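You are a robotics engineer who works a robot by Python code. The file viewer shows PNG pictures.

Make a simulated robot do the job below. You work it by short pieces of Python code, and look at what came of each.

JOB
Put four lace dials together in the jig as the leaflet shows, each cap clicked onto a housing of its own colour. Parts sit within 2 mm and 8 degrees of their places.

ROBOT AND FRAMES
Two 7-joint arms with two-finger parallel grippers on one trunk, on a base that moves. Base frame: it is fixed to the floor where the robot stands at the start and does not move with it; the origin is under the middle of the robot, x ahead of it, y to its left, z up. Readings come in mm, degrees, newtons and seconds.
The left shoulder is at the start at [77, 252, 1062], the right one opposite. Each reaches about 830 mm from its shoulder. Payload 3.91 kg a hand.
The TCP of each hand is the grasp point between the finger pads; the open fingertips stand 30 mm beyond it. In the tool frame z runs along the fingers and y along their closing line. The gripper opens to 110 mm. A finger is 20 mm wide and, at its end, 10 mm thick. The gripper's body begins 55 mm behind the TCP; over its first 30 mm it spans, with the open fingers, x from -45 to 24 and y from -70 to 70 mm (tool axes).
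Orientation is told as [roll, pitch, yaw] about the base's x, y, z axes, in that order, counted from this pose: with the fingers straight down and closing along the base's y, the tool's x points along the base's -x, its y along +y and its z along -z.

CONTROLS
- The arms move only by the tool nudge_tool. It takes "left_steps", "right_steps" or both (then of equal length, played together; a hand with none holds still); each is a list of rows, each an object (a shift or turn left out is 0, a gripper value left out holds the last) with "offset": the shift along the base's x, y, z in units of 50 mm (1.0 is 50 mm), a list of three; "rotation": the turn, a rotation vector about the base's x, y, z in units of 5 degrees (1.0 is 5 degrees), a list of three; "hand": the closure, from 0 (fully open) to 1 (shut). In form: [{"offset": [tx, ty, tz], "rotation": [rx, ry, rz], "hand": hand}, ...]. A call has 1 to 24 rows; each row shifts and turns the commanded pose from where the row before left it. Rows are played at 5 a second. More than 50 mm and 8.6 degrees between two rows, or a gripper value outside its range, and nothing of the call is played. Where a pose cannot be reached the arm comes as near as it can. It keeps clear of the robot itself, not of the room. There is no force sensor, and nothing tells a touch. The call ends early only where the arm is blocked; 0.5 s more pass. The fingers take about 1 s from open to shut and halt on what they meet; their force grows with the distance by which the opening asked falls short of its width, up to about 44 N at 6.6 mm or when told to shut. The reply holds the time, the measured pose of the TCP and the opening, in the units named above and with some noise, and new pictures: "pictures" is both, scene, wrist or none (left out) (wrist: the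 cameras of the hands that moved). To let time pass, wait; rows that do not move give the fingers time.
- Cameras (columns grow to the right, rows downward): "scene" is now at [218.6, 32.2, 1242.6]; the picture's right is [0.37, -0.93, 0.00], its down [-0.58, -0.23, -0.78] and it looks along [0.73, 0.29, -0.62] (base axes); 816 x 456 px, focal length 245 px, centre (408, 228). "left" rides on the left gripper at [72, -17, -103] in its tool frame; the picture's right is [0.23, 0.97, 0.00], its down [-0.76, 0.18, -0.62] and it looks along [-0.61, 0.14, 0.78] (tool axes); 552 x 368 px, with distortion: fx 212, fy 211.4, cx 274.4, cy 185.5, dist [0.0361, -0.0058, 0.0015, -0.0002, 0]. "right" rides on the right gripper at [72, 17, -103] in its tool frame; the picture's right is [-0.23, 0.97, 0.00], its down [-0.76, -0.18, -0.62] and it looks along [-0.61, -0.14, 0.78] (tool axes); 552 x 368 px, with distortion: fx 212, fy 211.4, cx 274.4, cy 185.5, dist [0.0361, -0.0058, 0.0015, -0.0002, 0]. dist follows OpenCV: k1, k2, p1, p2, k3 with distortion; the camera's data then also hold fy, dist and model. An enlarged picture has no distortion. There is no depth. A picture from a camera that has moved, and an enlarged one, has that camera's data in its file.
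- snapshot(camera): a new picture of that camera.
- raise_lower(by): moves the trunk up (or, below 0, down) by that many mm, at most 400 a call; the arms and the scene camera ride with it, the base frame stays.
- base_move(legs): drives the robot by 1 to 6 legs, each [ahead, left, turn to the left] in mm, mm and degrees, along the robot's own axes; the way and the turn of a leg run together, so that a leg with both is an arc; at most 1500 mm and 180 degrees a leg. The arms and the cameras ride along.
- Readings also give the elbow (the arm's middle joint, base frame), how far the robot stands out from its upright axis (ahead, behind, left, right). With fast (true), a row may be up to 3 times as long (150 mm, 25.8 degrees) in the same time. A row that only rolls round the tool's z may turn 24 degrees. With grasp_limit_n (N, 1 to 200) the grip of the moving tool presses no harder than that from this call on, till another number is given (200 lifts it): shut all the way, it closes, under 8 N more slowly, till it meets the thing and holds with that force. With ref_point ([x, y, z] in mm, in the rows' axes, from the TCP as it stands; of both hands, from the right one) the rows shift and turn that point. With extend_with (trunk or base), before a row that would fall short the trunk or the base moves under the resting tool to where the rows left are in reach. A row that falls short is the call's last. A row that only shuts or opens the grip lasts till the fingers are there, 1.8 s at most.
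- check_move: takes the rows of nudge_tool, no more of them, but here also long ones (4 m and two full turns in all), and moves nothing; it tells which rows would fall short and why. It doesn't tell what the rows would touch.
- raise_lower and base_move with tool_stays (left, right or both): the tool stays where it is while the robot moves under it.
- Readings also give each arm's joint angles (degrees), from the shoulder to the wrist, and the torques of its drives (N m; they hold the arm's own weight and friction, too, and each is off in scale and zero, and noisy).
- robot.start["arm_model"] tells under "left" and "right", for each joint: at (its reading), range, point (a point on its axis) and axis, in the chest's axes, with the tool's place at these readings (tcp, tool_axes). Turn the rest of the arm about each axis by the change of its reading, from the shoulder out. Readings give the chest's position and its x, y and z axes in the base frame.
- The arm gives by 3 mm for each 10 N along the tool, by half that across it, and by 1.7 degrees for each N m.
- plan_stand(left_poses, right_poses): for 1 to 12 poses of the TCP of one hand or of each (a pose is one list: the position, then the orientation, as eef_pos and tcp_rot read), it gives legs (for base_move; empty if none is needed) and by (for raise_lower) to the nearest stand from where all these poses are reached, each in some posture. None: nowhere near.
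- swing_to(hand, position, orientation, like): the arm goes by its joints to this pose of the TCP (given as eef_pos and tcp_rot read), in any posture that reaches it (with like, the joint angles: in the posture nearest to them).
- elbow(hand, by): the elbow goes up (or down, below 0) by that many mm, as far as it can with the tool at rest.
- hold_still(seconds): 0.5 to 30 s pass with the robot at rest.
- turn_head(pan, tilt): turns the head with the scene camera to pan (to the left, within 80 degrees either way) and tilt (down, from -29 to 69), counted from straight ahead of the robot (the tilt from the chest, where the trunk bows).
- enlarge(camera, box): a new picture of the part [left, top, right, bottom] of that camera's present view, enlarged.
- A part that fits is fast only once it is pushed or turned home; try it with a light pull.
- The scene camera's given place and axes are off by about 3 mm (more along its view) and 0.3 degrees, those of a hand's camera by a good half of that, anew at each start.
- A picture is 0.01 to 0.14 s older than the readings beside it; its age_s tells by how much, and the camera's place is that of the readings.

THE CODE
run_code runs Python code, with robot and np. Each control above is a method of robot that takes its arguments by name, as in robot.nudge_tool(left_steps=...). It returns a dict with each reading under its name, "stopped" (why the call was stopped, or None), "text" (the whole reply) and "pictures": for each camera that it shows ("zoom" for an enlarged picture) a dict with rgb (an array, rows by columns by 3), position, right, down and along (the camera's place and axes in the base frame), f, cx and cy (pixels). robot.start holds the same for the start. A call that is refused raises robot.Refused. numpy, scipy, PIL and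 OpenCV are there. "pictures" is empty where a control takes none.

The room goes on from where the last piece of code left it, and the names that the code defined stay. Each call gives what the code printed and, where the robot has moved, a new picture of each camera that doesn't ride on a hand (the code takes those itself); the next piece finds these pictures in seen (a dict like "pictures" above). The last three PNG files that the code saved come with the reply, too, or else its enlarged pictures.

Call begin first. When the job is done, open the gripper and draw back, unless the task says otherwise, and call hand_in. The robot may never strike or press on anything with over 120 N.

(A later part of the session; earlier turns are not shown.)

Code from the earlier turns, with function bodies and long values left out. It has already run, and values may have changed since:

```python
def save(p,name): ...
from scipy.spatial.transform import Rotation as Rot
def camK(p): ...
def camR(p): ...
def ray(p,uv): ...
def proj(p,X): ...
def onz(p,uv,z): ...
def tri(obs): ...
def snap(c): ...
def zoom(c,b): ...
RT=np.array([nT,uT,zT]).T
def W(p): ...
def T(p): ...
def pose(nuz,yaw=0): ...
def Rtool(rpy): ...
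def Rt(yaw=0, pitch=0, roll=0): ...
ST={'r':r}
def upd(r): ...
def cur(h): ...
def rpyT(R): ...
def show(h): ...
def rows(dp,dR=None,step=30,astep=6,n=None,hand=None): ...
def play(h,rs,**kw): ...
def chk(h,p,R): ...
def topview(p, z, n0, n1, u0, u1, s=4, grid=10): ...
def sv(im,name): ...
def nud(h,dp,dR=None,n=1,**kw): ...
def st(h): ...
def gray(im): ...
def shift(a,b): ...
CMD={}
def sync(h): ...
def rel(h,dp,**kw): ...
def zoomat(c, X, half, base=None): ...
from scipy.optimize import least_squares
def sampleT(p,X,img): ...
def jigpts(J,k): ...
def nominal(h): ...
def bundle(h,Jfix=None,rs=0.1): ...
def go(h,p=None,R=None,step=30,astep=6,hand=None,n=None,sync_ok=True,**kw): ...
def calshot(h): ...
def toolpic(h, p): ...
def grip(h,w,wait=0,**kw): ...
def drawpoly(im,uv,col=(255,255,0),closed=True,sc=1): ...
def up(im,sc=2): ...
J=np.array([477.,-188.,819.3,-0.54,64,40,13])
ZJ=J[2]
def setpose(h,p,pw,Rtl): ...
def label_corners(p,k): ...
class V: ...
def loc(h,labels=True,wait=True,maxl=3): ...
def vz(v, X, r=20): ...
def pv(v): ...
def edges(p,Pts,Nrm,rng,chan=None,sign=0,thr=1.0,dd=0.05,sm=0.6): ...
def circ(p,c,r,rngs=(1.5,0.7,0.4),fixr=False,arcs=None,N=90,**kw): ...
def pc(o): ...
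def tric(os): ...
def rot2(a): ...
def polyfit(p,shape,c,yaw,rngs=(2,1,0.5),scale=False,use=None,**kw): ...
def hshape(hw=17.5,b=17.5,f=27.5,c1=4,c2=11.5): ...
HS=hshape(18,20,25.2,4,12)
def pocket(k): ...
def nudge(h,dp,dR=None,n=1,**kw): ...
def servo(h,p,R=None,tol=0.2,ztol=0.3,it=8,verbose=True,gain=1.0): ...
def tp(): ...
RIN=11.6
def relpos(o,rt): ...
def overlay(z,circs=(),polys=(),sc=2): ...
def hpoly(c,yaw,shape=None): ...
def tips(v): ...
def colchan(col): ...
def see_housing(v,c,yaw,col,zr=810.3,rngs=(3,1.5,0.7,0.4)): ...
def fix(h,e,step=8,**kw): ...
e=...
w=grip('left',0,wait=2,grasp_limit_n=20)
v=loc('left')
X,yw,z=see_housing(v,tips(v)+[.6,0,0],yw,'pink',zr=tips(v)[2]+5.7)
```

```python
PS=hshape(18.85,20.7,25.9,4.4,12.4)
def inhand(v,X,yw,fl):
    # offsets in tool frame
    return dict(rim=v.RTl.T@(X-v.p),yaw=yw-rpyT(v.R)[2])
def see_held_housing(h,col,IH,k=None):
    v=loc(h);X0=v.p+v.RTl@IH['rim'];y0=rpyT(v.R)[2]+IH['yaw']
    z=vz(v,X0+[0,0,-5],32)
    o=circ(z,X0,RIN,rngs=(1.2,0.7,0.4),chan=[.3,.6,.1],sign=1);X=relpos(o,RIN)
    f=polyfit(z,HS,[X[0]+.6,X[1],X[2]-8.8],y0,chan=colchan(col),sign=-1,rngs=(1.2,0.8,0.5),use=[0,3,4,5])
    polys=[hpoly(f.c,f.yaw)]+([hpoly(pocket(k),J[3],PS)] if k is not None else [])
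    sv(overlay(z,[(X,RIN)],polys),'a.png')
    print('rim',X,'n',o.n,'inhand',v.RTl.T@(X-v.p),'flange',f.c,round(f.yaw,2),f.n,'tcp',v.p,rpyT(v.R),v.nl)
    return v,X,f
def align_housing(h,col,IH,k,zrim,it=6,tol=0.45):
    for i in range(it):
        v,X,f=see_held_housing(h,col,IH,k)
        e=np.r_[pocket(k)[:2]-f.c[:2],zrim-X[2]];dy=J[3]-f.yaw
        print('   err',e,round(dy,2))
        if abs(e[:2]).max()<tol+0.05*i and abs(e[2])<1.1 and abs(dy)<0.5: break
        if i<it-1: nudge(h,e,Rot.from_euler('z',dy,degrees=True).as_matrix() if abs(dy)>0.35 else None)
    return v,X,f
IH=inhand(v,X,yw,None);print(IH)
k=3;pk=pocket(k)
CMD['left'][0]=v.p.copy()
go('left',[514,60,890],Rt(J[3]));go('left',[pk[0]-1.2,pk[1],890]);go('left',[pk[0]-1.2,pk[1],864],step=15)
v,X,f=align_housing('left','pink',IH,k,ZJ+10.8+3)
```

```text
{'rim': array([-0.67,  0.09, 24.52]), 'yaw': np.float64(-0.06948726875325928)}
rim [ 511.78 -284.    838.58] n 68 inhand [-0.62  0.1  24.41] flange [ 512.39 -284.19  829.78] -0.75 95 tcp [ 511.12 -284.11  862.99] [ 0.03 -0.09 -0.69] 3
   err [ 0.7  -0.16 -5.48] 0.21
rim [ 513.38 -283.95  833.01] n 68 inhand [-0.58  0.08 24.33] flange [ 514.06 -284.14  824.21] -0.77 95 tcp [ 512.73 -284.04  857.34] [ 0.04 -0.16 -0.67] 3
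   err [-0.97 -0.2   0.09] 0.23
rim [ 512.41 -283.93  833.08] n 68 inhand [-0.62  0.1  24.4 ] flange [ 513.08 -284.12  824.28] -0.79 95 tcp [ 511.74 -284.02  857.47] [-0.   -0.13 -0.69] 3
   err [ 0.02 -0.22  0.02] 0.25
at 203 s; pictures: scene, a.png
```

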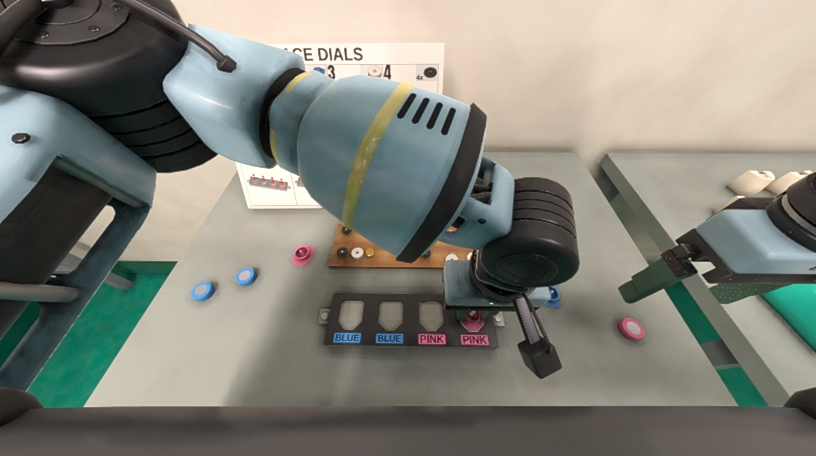

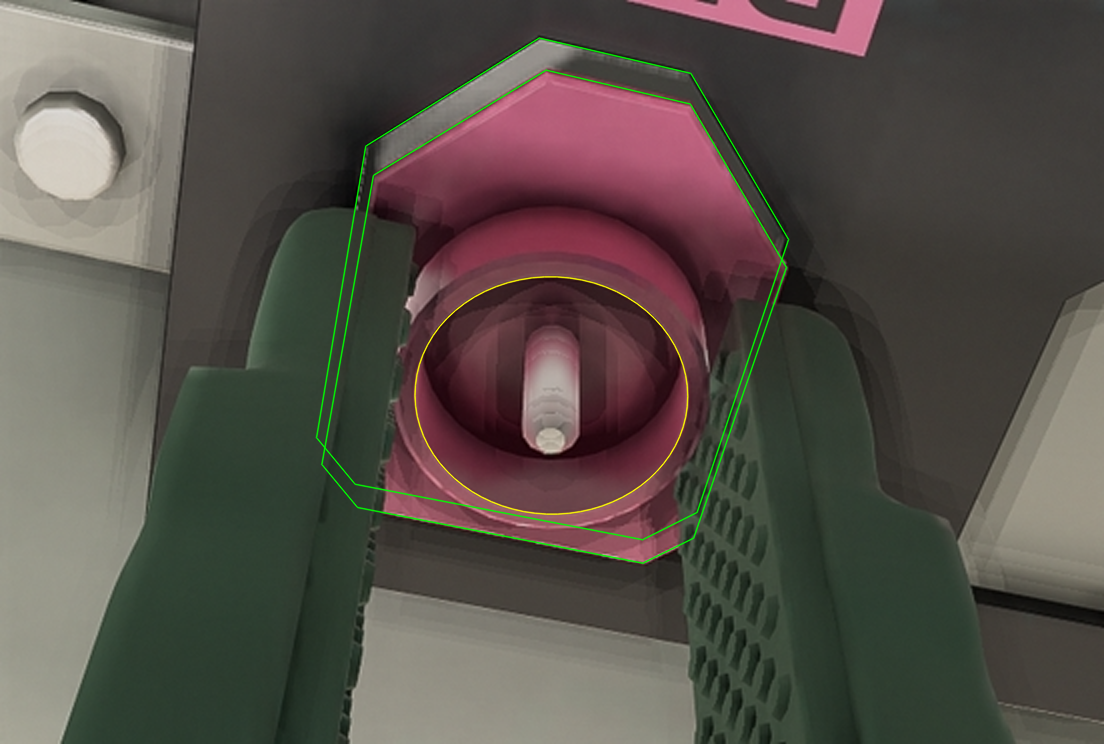

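```python
for dz in (-2,-2,-1.5,-1.5,-1):
    e=pocket(k)[:2]-f.c[:2];e=np.where(abs(e)>0.55,e*0.7,0)
    nudge('left',[e[0],e[1],dz]);v,X,f=see_held_housing('left','pink',IH,k);print('   cmd-true',CMD['left'][0]-v.p,pocket(k)[:2]-f.c[:2])
```

```text
rim [ 512.39 -282.93  830.95] n 69 inhand [-0.6   0.09 24.36] flange [ 513.09 -283.08  822.15] -0.84 95 tcp [ 511.74 -283.03  855.31] [ 0.04 -0.13 -0.67] 3
   cmd-true [-0.11 -1.68  1.3 ] [ 0.01 -1.26]
rim [ 512.41 -285.01  828.81] n 68 inhand [-0.64  0.1  24.44] flange [ 513.13 -285.19  820.01] -0.84 95 tcp [ 511.73 -285.13  853.25] [ 0.07 -0.08 -0.69] 3
   cmd-true [-0.1  -0.46  1.36] [-0.04  0.84]
rim [ 513.21 -283.96  827.85] n 69 inhand [-0.64  0.1  24.44] flange [ 513.94 -284.12  819.05] -0.75 95 tcp [ 512.55 -284.06  852.29] [ 0.02 -0.05 -0.66] 3
   cmd-true [-0.92 -0.93  0.82] [-0.85 -0.23]
rim [ 512.25 -283.92  826.14] n 69 inhand [-0.63  0.11 24.41] flange [ 513.02 -284.31  817.34] -1.03 92 tcp [ 511.56 -284.04  850.55] [ 0.05 -0.14 -0.66] 3
   cmd-true [-0.53 -0.96  1.06] [ 0.07 -0.03]
rim [ 512.24 -283.94  826.1 ] n 69 inhand [-0.64  0.11 24.43] flange [ 513.01 -284.31  817.3 ] -0.98 86 tcp [ 511.53 -284.04  850.53] [-0.   -0.15 -0.66] 3
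   cmd-true [-0.5  -0.96  0.08] [ 0.08 -0.03]
at 208 s; pictures: scene, a.png
```

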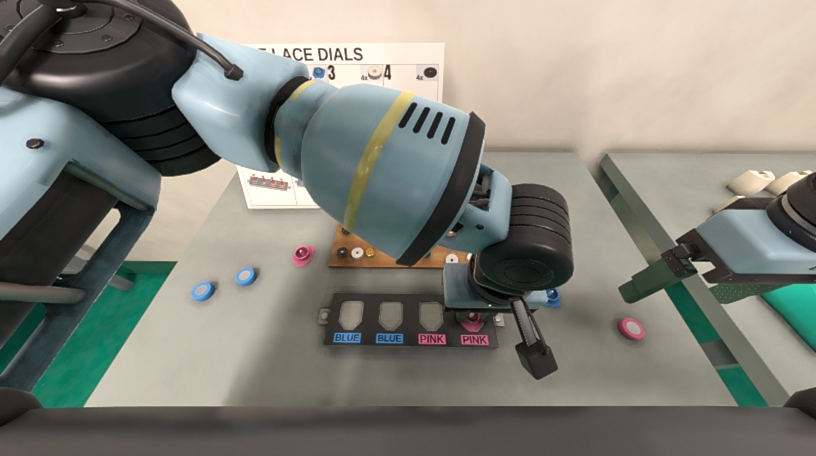

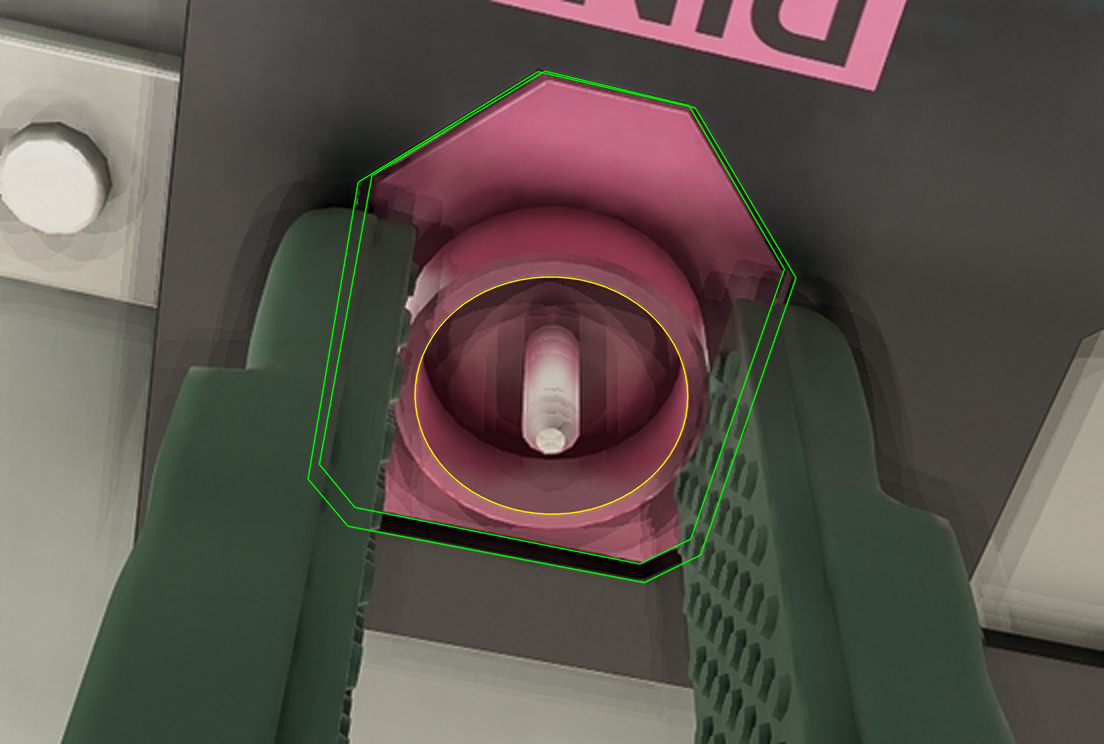

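```python
nudge('left',[0,0,-1]);v,X,f=see_held_housing('left','pink',IH,k);print('   cmd-true',CMD['left'][0]-v.p,ST['r']['left_joint torques'])
print(grip('left',38))
fix('left',[0,0,20]);grip('left',80)
VH=[]
for dp,y in [([0,0,0],0),([40,0,0],0),([0,0,0],-60),([0,0,0],50)]:
    go('left',np.r_[pk[:2],872]+dp,Rt(y));v=loc('left');z=vz(v,X+[0,0,-3],26)
    o=circ(z,X,RIN,chan=[.3,.6,.1],sign=1);VH.append((v,z,o));print(v.nl,pc(o))
print(tric([o for v,z,o in VH]))
sv(np.vstack([np.hstack([VH[0][1]['rgb'],VH[1][1]['rgb']]),np.hstack([VH[2][1]['rgb'],VH[3][1]['rgb']])]),'b.png')
```

```text
rim [ 512.15 -283.89  826.24] n 68 inhand [-0.6   0.09 24.35] flange [ 512.94 -284.27  817.44] -0.82 80 tcp [ 511.44 -283.91  850.59] [-0.15 -0.25 -0.68] 3
   cmd-true [-0.41 -1.09 -0.98] [12.6, 3.11, 4.79, -0.4, -0.22, -0.32, -0.09]
37.8
3 c [ 512.09 -283.88  826.24] r 11.59 n 90/90 rms 0.044
2 c [ 511.88 -283.89  826.24] r 11.58 n 88/90 rms 0.045
1 c [ 511.99 -284.21  826.24] r 11.59 n 90/90 rms 0.026
1 c [ 511.94 -283.59  826.24] r 11.60 n 89/90 rms 0.042
(array([ 511.75, -283.94,  826.97]), array([11.53, 11.53, 11.53, 11.54]), [0.02, 0.04, 0.02, 0.04])
at 221 s; pictures: scene, a.png, b.png
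```

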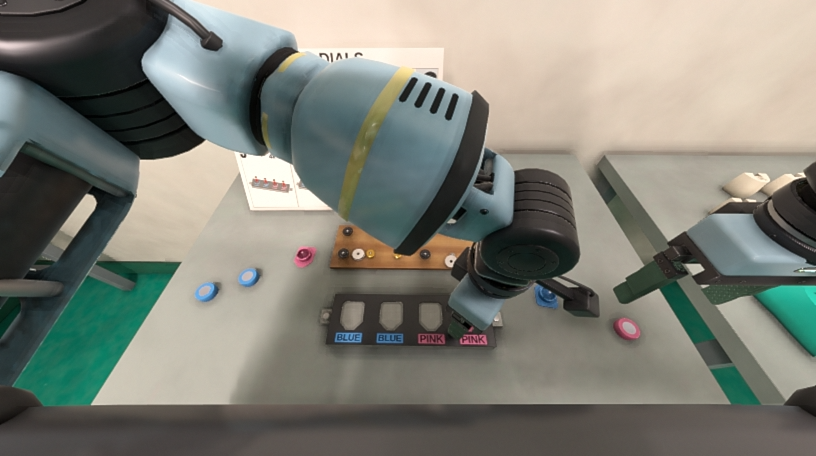

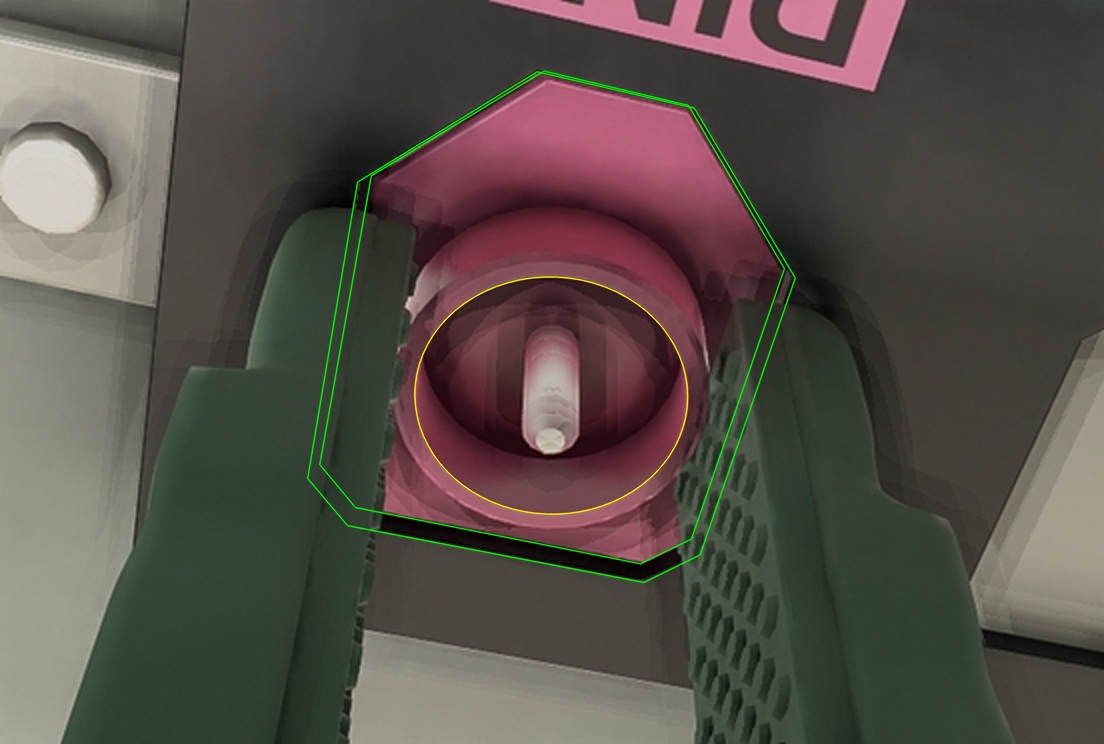

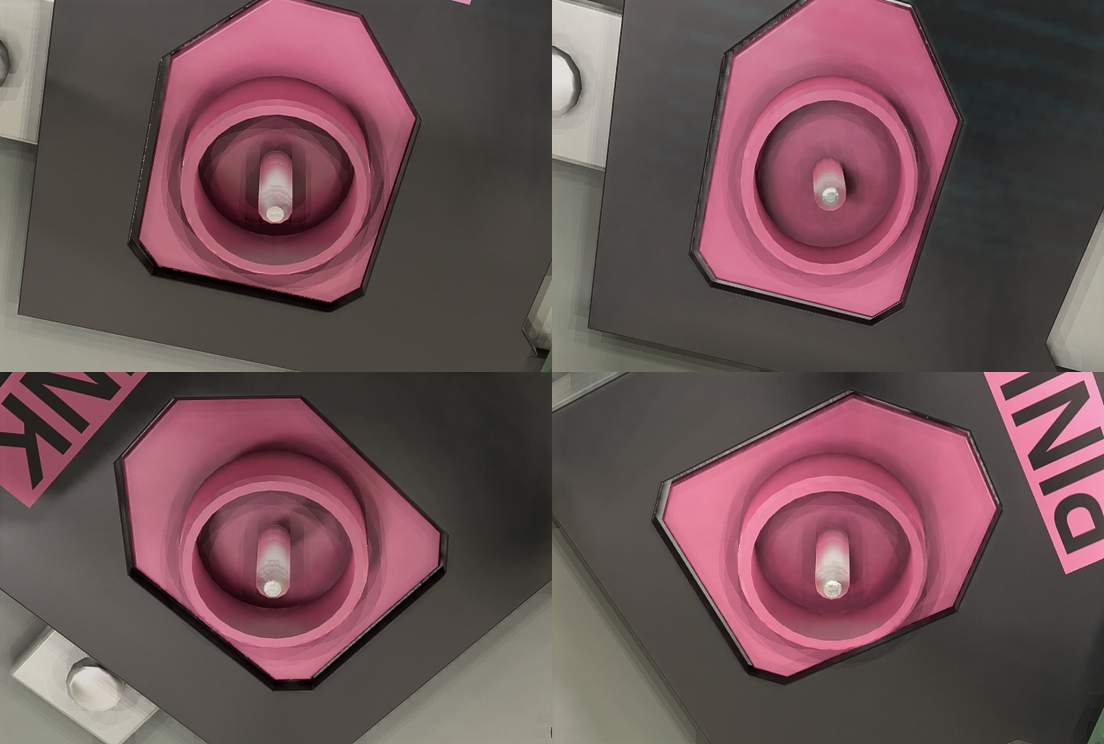

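```python
RIN=11.53
pxs=[(275,214),(830-552,196),(273,589-372),(833-552,590-372)]
Xp,e=tri([(z,p) for (v,z,o),p in zip(VH,pxs)]);print('pin top',T(Xp),e)
pxs=[(276,152),(826-552,157),(273,528-372),(832-552,529-372)]
Xp2,e=tri([(z,p) for (v,z,o),p in zip(VH,pxs)]);print('pin foot near side',T(Xp2),e)
for (v,z,o),p in zip(VH,pxs):
    oo,d=ray(z,p);oo=T(oo);d=T(d);t=(np.linalg.norm(oo[:2]-[511.75,-283.94])-2.3)/np.linalg.norm(d[:2]);print((oo+t*d))
c0=np.array([511.75,-283.94])
ims=[overlay(z,[([*c0,827],11.53),([*c0,827],13.2),([*c0,818.5],13.5,(0,255,255)),([*c0,T(Xp)[2]],1.3),([*c0,T(Xp)[2]-2],2.3,(0,255,0)),([*c0,818.5],2.3,(0,255,255))])[100:640,280:830] for v,z,o in VH]
sv(np.vstack([np.hstack(ims[:2]),np.hstack(ims[2:])]),'b.png')
go('left',[520,-200,900],Rt(0));grip('left',42)
go('left',[600,20,900]);go('left',[629,20,870])
v=loc('left');z=vz(v,[629,20,805],35);sv(topview(z,802,590,670,-20,60,s=8),'a.png')
```

```text
pin top [ 511.68 -283.89  833.41] [0.03, 0.16, 0.16, 0.08]
pin foot near side [ 511.26 -284.16  814.37] [0.11, 0.83, 0.33, 0.44]
[ 509.5  -284.44  818.49]
[ 509.57 -284.69  818.73]
[ 510.1  -282.32  819.22]
[ 510.74 -286.01  818.94]
go: off by [ 0.09  3.78 -2.6 ] 0.44 None []
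go: off by [ 3.41 -4.08  0.6 ] 0.14 None []
at 230 s; pictures: scene, b.png, a.png
```

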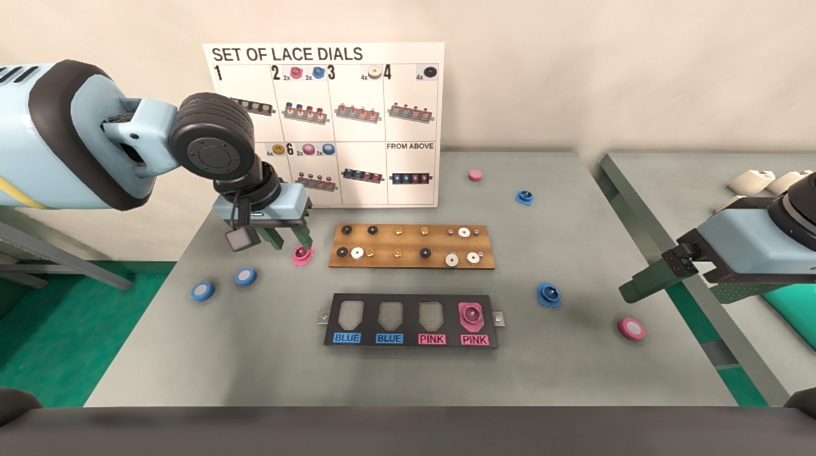

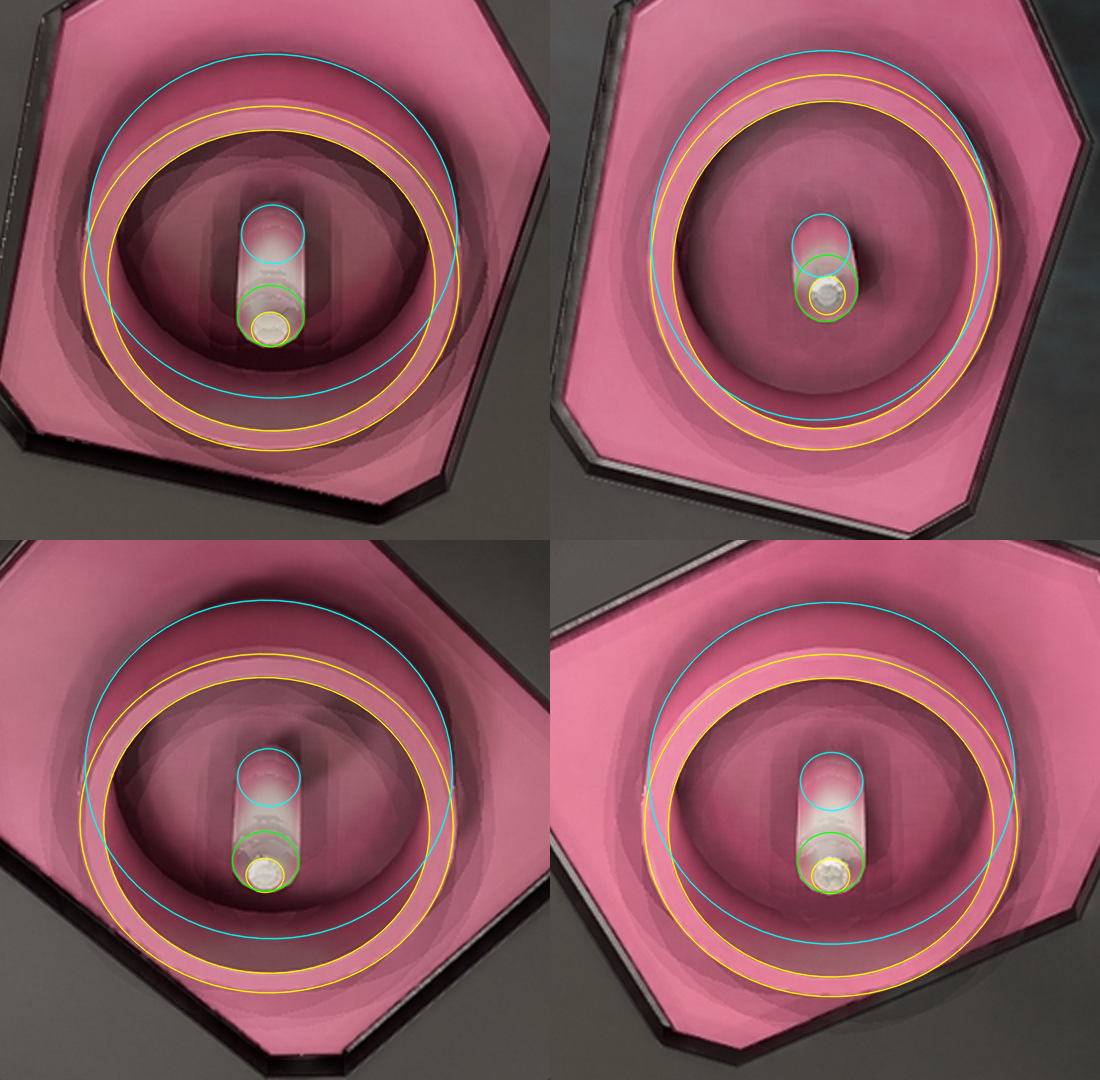

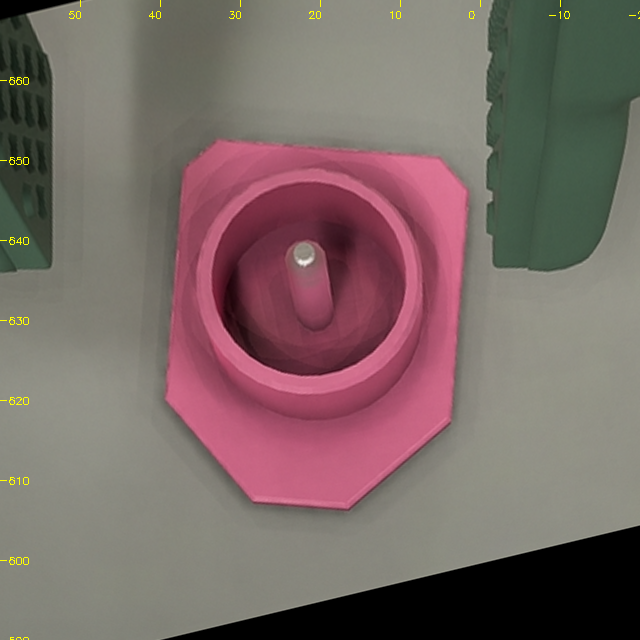

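```python
for vv,zz,o in VH:
    f=polyfit(zz,HS,[512,-284,818.5],-0.6,chan=[1,-1,0],sign=-1,rngs=(1.2,0.7,0.4),scale=True);print(f.c,f.yaw,f.sc,f.eres)
sv(topview(VH[1][1],818.9,480,540,-310,-258,s=15,grid=5),'b.png')
def see_housing(v,c,yaw,col,zr=811.,rngs=(3,1.5,0.7,0.4),name='a.png'):
    z=vz(v,[c[0],c[1],zr-3],30)
    o=circ(z,[c[0],c[1],zr],RIN,rngs=rngs,chan=[.3,.6,.1],sign=1)
    X=relpos(o,RIN)
    f=polyfit(z,HS,[X[0],X[1],X[2]-8.5],yaw,chan=colchan(col),sign=-1,rngs=(2.5,1.5,0.8,0.5))
    print('rim n',o.n,'X',X,'X-tips',X-tips(v),'| flange',f.c,round(f.yaw,2),f.n,f.N,round(f.rms,3))
    sv(overlay(z,[(X,RIN)],[hpoly(f.c,f.yaw)]),name)
    assert o.n>55 and f.n>70
    return X,f.yaw,z
def pick_housing(h,c,yaw,col,close=True,hyaw=None):
    v=loc(h,labels=False);X,yw,z=see_housing(v,c,yaw,col)
    ty=yw if hyaw is None else hyaw
    e=X-tips(v)+[0,0,-5.5]
    nudge(h,[e[0],e[1],0],Rt(ty)@v.R.T,n=3)
    v=loc(h,labels=False);X,yw,z=see_housing(v,X,yw,col);e=X-tips(v)+[0,0,-5.5]
    fix(h,[e[0],e[1],0]);fix(h,[0,0,e[2]+2])
    for i in range(5):
        v=loc(h,labels=False);X,yw,z=see_housing(v,X,yw,col);e=X-tips(v)+[0,0,-5.5]
        if abs(e[:2]).max()<0.7+.1*i and abs(e[2])<0.7+.1*i: break
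        fix(h,e*0.8)
    else: raise Exception('no convergence')
    w=grip(h,0,wait=2,grasp_limit_n=20);print('width',w)
    fix(h,[0,0,12]);fix(h,[0,0,38],step=15)
    d=X-tips(v);v=loc(h,labels=False);X,yw,z=see_housing(v,tips(v)+d,yw,col,zr=tips(v)[2]+d[2],rngs=(1.5,.7,.4))
    CMD[h]=[v.p.copy(),v.R.copy()]
    return inhand(v,X,yw,None)
IH=pick_housing('left',[631,20.5],-3.5,'pink');print(IH)
```

```text
[ 512.41 -284.12  818.5 ] -0.5452741340344577 0.9848651594281103 [ 0.03  0.01 -0.12  0.13  0.04  0.   -0.05  0.06]
[ 512.59 -284.13  818.5 ] -0.6241384824161874 0.9843942779044342 [-0.02  0.02 -0.    0.04 -0.1  -0.06  0.03  0.07]
[ 512.63 -283.8   818.5 ] -0.5237642850708079 0.9816955137196285 [-0.03  0.03  0.02  0.02 -0.11 -0.05  0.06  0.04]
[ 512.67 -284.32  818.5 ] -0.5872561246958347 0.9854697066480453 [-0.04  0.02  0.02  0.03 -0.03 -0.05  0.05  0.07]
rim n 90 X [631.03  20.65 810.83] X-tips [  3.16  -0.97 -29.47] | flange [631.5   20.51 802.33] -4.49 148 187 0.049
rim n 90 X [631.58  20.94 811.23] X-tips [  2.39  -0.03 -28.92] | flange [632.08  20.82 802.73] -4.33 153 187 0.049
rim n 90 X [631.88  20.89 810.76] X-tips [-1.15  0.18  1.73] | flange [632.29  20.81 802.26] -4.44 147 187 0.061
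rim n 90 X [632.73  20.47 811.34] X-tips [-0.17  0.15  4.76] | flange [633.16  20.43 802.84] -4.63 124 187 0.059
width 26.1
rim n 75 X [629.84  20.85 859.65] X-tips [-0.12  0.04  4.68] | flange [630.35  20.62 851.15] -4.5 112 187 0.059
{'rim': array([ 0.14,  0.04, 25.32]), 'yaw': np.float64(0.20071338541877903)}
at 239 s; pictures: scene, b.png, a.png
```

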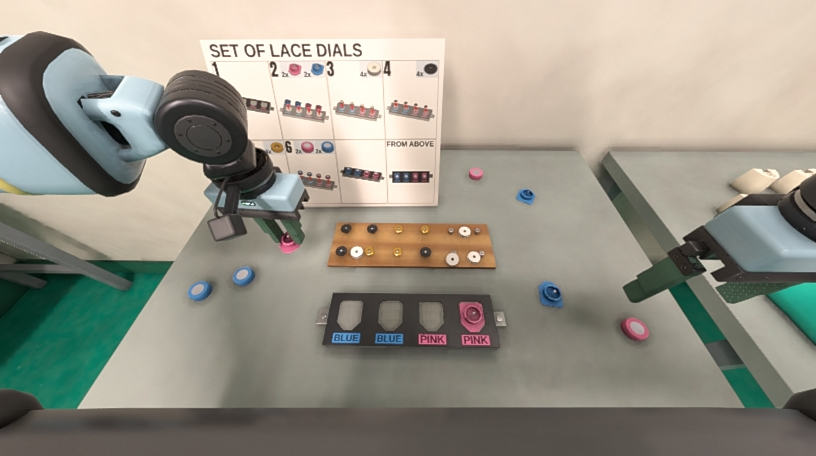

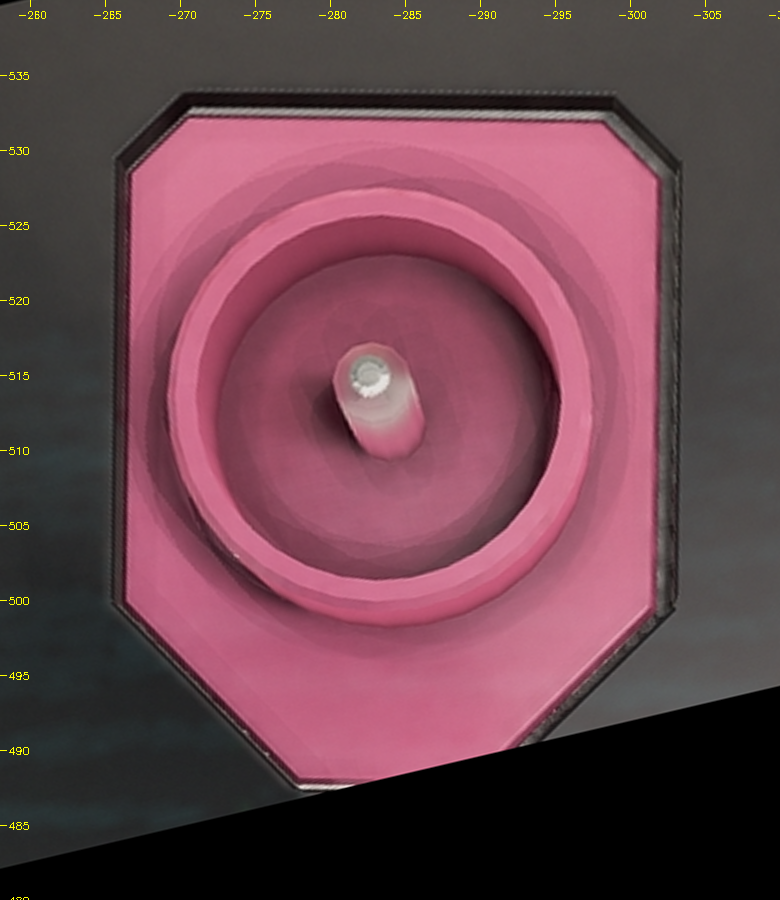

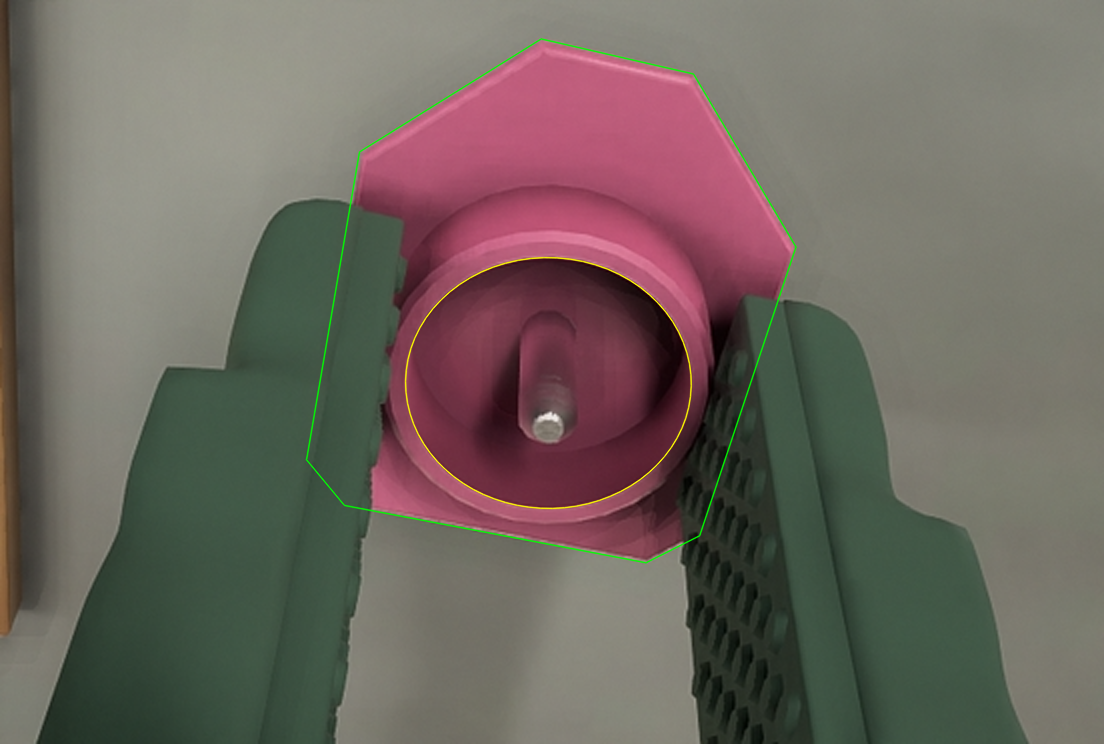

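```python
def seat(k): return pocket(k)+[-0.85,0.12,0]
ZRIM=827.0
def see_held_housing(h,col,IH,k=None):
    v=loc(h);X0=v.p+v.RTl@IH['rim'];y0=rpyT(v.R)[2]+IH['yaw']
    z=vz(v,X0+[0,0,-5],32)
    o=circ(z,X0,RIN,rngs=(1.2,0.7,0.4),chan=[.3,.6,.1],sign=1);X=relpos(o,RIN)
    f=polyfit(z,HS,[X[0]+.4,X[1],X[2]-8.5],y0,chan=colchan(col),sign=-1,rngs=(1.2,0.8,0.5),use=[0,3,4,5],scale=True)
    polys=[hpoly(f.c,f.yaw)]+([hpoly(pocket(k),J[3],PS)] if k is not None else [])
    sv(overlay(z,[(X,RIN)],polys),'a.png')
    print('rim',X,'err',seat(k)[:2]-X[:2],'n',o.n,'inhand',v.RTl.T@(X-v.p),'yaw',round(f.yaw,2),f.n,'tcp',v.p,rpyT(v.R),v.nl,'cmd-true z %.2f'%(CMD[h][0]-v.p)[2])
    assert o.n>45 and v.nl>0
    return v,X,f
def place_housing(h,col,IH,k):
    pk=seat(k)
    go(h,[pk[0],pk[1],890],Rt(J[3]-IH['yaw']));go(h,[pk[0],pk[1],865],step=15)
    for i in range(6):
        v,X,f=see_held_housing(h,col,IH,k)
        e=np.r_[pk[:2]-X[:2],ZRIM+5-X[2]];dy=J[3]-f.yaw
        if abs(e[:2]).max()<0.5+0.05*i and abs(e[2])<1.1 and abs(dy)<0.6: break
        nudge(h,e*(1 if i==0 else 0.7),Rot.from_euler('z',dy,degrees=True).as_matrix() if abs(dy)>0.4 else None)
    off=(CMD[h][0]-v.p)[2]
    for i in range(7):
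        e=pk[:2]-X[:2];e=np.where(abs(e)>0.6,e*0.6,0)
        nudge(h,[e[0],e[1],-1.5]);v,X,f=see_held_housing(h,col,IH,k)
        if X[2]<ZRIM+0.35 or (CMD[h][0]-v.p)[2]<off-3: break
    if X[2]<ZRIM+0.5:
        grip(h,38);fix(h,[0,0,22]);v=loc(h);X,yw,z=see_housing(v,X,J[3],col,zr=ZRIM);print('seated err',X-seat(k),yw);return X
    print('NOT SEATED')
HPOS={3:np.array([511.75,-283.94,827])}
go('left',[600,10,900]);HPOS[2]=place_housing('left','pink',IH,2)
```

```text
rim [ 513.26 -221.18  840.6 ] err [-0.41  0.95] n 68 inhand [ 0.18  0.01 25.2 ] yaw -0.5 95 tcp [ 513.46 -221.22  865.81] [ 0.07  0.05 -0.79] 3 cmd-true z -0.81
rim [ 513.18 -220.19  831.33] err [-0.33 -0.04] n 69 inhand [ 0.19  0.01 25.2 ] yaw -0.57 95 tcp [ 513.38 -220.24  856.53] [ 0.08  0.04 -0.8 ] 3 cmd-true z -0.14
rim [ 513.1  -221.09  829.56] err [-0.25  0.86] n 68 inhand [ 0.25  0.   25.08] yaw -0.61 95 tcp [ 513.36 -221.12  854.65] [ 0.06  0.02 -0.78] 3 cmd-true z 0.25
rim [ 513.05 -219.77  828.08] err [-0.21 -0.46] n 69 inhand [ 0.19  0.   25.2 ] yaw -0.56 95 tcp [ 513.3  -219.78  853.28] [ 0.02  0.13 -0.79] 3 cmd-true z 0.12
rim [ 512.84 -219.65  827.41] err [ 0.01 -0.58] n 69 inhand [ 0.27 -0.02 25.05] yaw -0.41 95 tcp [ 513.1  -219.58  852.46] [-0.11 -0.02 -0.79] 3 cmd-true z -0.57
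rim [ 512.93 -219.63  827.06] err [-0.09 -0.59] n 69 inhand [ 0.18 -0.01 25.19] yaw -0.47 95 tcp [ 513.1  -219.58  852.25] [-0.1  -0.04 -0.76] 3 cmd-true z -1.86
rim n 87 X [ 512.97 -219.65  827.  ] X-tips [ -0.24  -1.28 -15.4 ] | flange [ 513.44 -219.58  818.5 ] -0.84 111 187 0.079
seated err [0.12 0.57 7.7 ] -0.8408563372302479
at 250 s; pictures: scene, a.png
```

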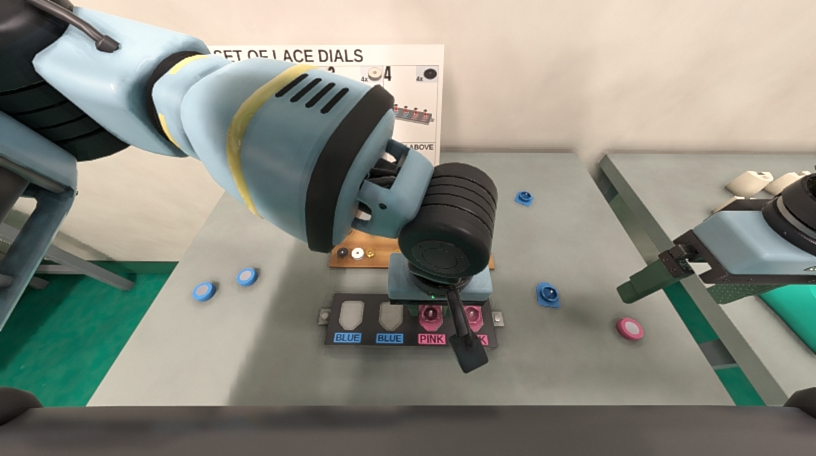

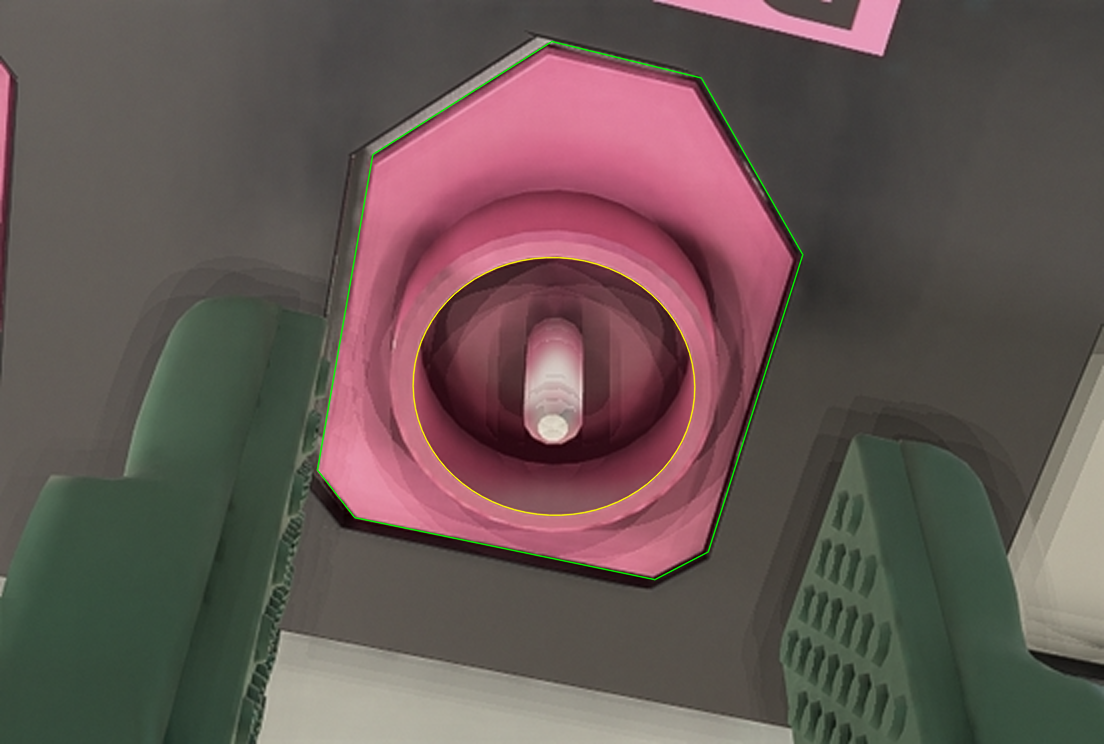

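```python
go('left',[513,-220,920]);go('left',[560,130,950],Rt(0));show('left')
v=loc('right',labels=False);CMD['right']=[v.p.copy(),v.R.copy()]
grip('right',42)
go('right',[550,-430,930],Rt(0));go('right',[550,-430,868])
v=loc('right');pv(v);z=vz(v,[550,-430,805],35);sv(topview(z,811,510,590,-470,-390,s=8),'a.png')
```

```text
go: off by [ 2.21  3.33 -1.3 ] 0.17 None []
left pos [562.21 133.33 948.7 ] rpy [-0.1 -0.1  0.1] w 38.0 q [147.5, 72.0, -103.2, 129.5, 102.9, -93.5, 56.6] stop None
go: off by [-1.49 -2.53  3.  ] 0.36 None []
right true [ 550.29 -428.99  866.9 ] rpy [-0.02  0.25 -0.04] read [ 550.29 -428.99  866.9 ] cmd [ 550. -430.  868.] nl 0 None
at 258 s; pictures: scene, a.png
```

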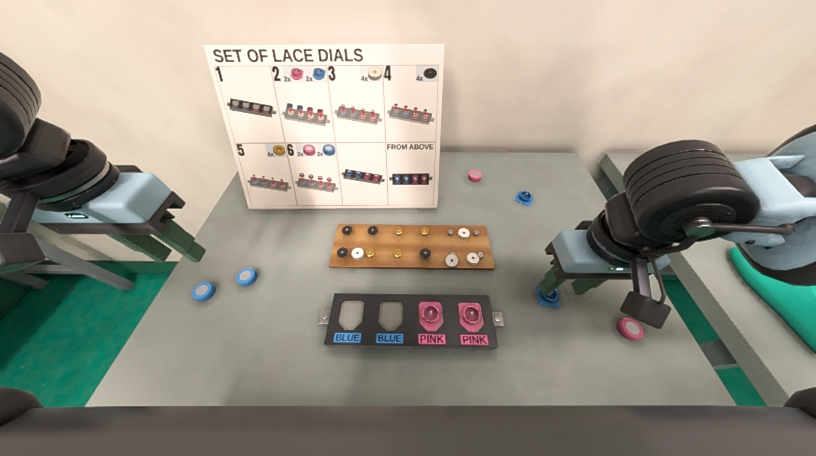

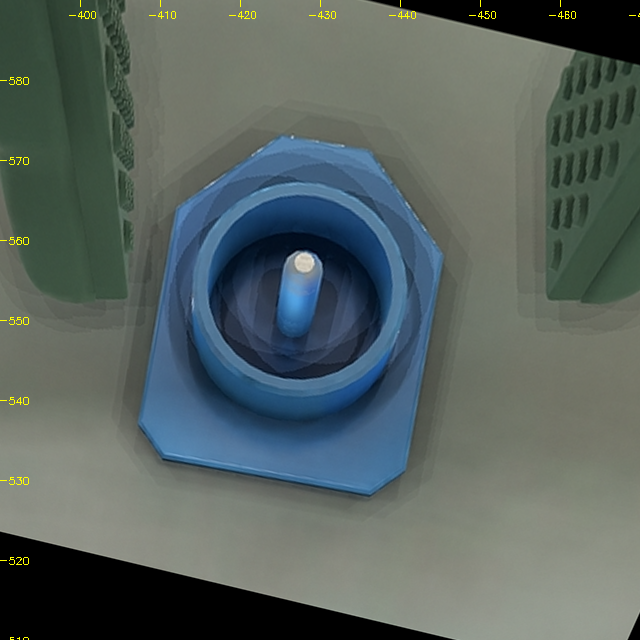

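```python
def turn_to(h,p,y0,y1,**kw):
    # yaw from y0 to y1 by way of pieces under 90 degrees
    m=max(1,int(np.ceil(abs(y1-y0)/80)));p0=CMD[h][0].copy();p=np.array(p,float)
    for i in range(1,m+1): go(h,p0+(p-p0)*i/m,Rt(y0+(y1-y0)*i/m),astep=7.5,**kw)
go('right',[554,-427,885]);turn_to('right',[554,-427,885],0,-189.6);show('right')
go('right',[554,-427,868]);
IH=pick_housing('right',[554.2,-427.3],-189.6,'blue');print(IH);show('right')
```

```text
right pos [ 553.63 -424.11  882.6 ] rpy [ -0.1  -0.2 170.6] w 41.9 q [140.3, 59.7, -104.9, 135.1, -83.3, 84.1, 83.7] stop None
rim n 89 X [ 553.89 -428.83  810.79] X-tips [  0.9   -4.55 -25.15] | flange [ 553.42 -428.77  802.29] -189.84 137 187 0.06
rim n 90 X [ 552.94 -428.39  810.16] X-tips [ -0.6    1.   -25.17] | flange [ 552.44 -428.34  801.66] -189.97 148 187 0.062
rim n 51 X [ 556.75 -429.16  817.6 ] X-tips [ 2.36 -1.64 10.  ] | flange [ 557.92 -428.51  809.1 ] -190.08 81 187 0.042
Traceback (most recent call last):
  File "code40", line 8, in <module>
    IH=pick_housing('right',[554.2,-427.3],-189.6,'blue');print(IH);show('right')
  File "code37", line 22, in pick_housing
    v=loc(h,labels=False);X,yw,z=see_housing(v,X,yw,col);e=X-tips(v)+[0,0,-5.5]
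                                 ~~~~~~~~~~~^^^^^^^^^^^^
  File "code37", line 12, in see_housing
    assert o.n>55 and f.n>70
           ^^^^^^^^^^^^^^^^^
AssertionError
at 270 s; pictures: scene, a.png
```

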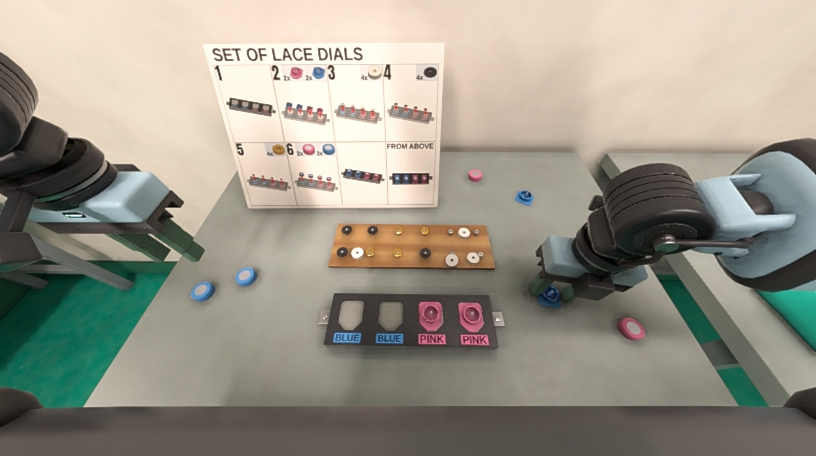

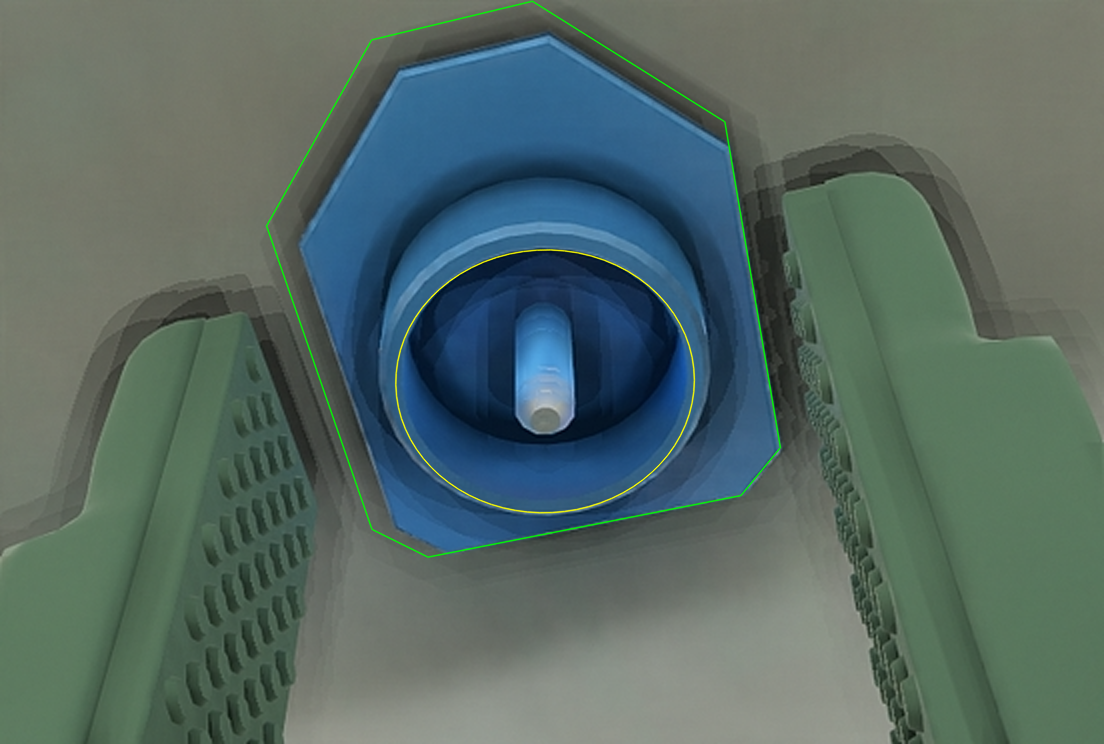

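```python
def Fcirc(r,dz,arc=None,N=90,**kw): return dict(t='c',r=r,dz=dz,arc=arc,N=N,kw=kw)
def Fpoly(shape,dz,use=None,**kw): return dict(t='p',shape=np.array(shape,float),dz=dz,use=use,kw=kw)
def fpts(F,x,C):
    if F['t']=='c':
        th=np.linspace(0,2*np.pi,F['N'],endpoint=False)
        if F['arc'] is not None:
            a0=np.degrees(np.arctan2(C[1]-x[1],C[0]-x[0]));d=abs((np.degrees(th)-a0+180)%360-180)
            th=th[(d>=F['arc'][0])&(d<=F['arc'][1])]
        nr=np.c_[np.cos(th),np.sin(th)];return F['r']*nr,nr
    sh=F['shape'];pts=[];nr=[]
    for j in range(len(sh)):
        if F['use'] is not None and j not in F['use']: continue
        a,b=sh[j],sh[(j+1)%len(sh)];l=np.linalg.norm(b-a);t=(b-a)/l;nn=np.array([t[1],-t[0]])
        if nn@a<0: nn=-nn
        for s_ in np.arange(1,l-0.9,1.0): pts.append(a+s_*t);nr.append(nn)
    return np.array(pts)@rot2(x[3]).T,np.array(nr)@rot2(x[3]).T
def mfit(p,feats,x0,rngs=(2,1,0.5,0.35),zsig=(0.3,0.6,2,3)):
    x=np.array(x0,float);C=T(p['position']);z0=x[2]
    for rng,zs in zip(rngs,zsig):
        D=[]
        for F in feats:
            pts,nr=fpts(F,x,C);Pw=np.c_[x[:2]+pts,np.full(len(pts),x[2]+F['dz'])];Nw=np.c_[nr,np.zeros(len(pts))]
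            off,stg=edges(p,Pw,Nw,rng,**F['kw']);ok=~np.isnan(off)
            D.append((F,(Pw+off[:,None]*Nw)[ok]-C,pts[ok],nr[ok],len(pts)))
        y0=x[3]
        def f(y,split=False):
            o=[]
            for F,d,pts,nr,N in D:
                Q=C[:2]+d[:,:2]*((y[2]+F['dz']-C[2])/d[:,2:])-y[:2]
                o.append(np.linalg.norm(Q,axis=1)-F['r'] if F['t']=='c' else ((Q@rot2(y[3]-y0)-pts)*nr).sum(1))
            return o if split else np.concatenate(o+[[(y[2]-z0)/zs*0.1,(y[3]-y0)*0.002]])
        s=least_squares(f,x,loss='cauchy',f_scale=0.1*max(1,1.5*rng));x=s.x
    o=V();o.x=x;o.c=x[:3].copy();o.yaw=x[3];rs=f(x,True);o.inl=[(int((abs(r)<0.2).sum()),d[4]) for r,d in zip(rs,D)]
    o.med=np.array([np.median(r) if len(r) else np.nan for r in rs]);o.n=sum(a for a,b in o.inl);o.p=p
    return o
HS2=np.array(HS)*0.984+[0.8,0]
LUM=[.3,.6,.1]
def hfeats(col,held=False):
    return [Fcirc(RIN,0,arc=(0,95),chan=LUM,sign=1),Fcirc(RIN,0,arc=(96,180),thr=0.6),Fpoly(HS2,-8.5,use=[0,3,4,5] if held else None,chan=colchan(col),sign=-1)]
def fit_housing(z,x0,col,held=False,rng=3):
    Fs=hfeats(col,held)
    o=mfit(z,[Fs[0],Fs[2]],x0,rngs=(rng,rng/2,0.8),zsig=(0.1,0.3,0.5))
    return mfit(z,Fs,o.x,rngs=(0.5,0.4),zsig=(2,3))
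def see_housing(v,c,yaw,col,zr=811.,rngs=(3,),name='a.png',held=False):
    z=vz(v,[c[0],c[1],zr-3],30)
    o=fit_housing(z,[c[0],c[1],zr,yaw],col,held,rngs[0]);X=o.c
    print('X',X,'X-tips',X-tips(v),'yaw',round(o.yaw,2),o.inl,o.med)
    sv(overlay(z,[(X,RIN)],[hpoly(X+[0,0,-8.5],o.yaw,HS2)]),name)
    assert o.n>90
    return X,o.yaw,z
v=loc('right',labels=False);X,yw,z=see_housing(v,[553.3,-428.5],-190,'blue')
```

```text
X [ 554.66 -428.33  812.03] X-tips [ 0.23 -0.78  4.43] yaw -190.06 [(9, 48), (42, 42), (128, 128)] [-0.25  0.08 -0.  ]
at 270 s; pictures: scene, a.png
```

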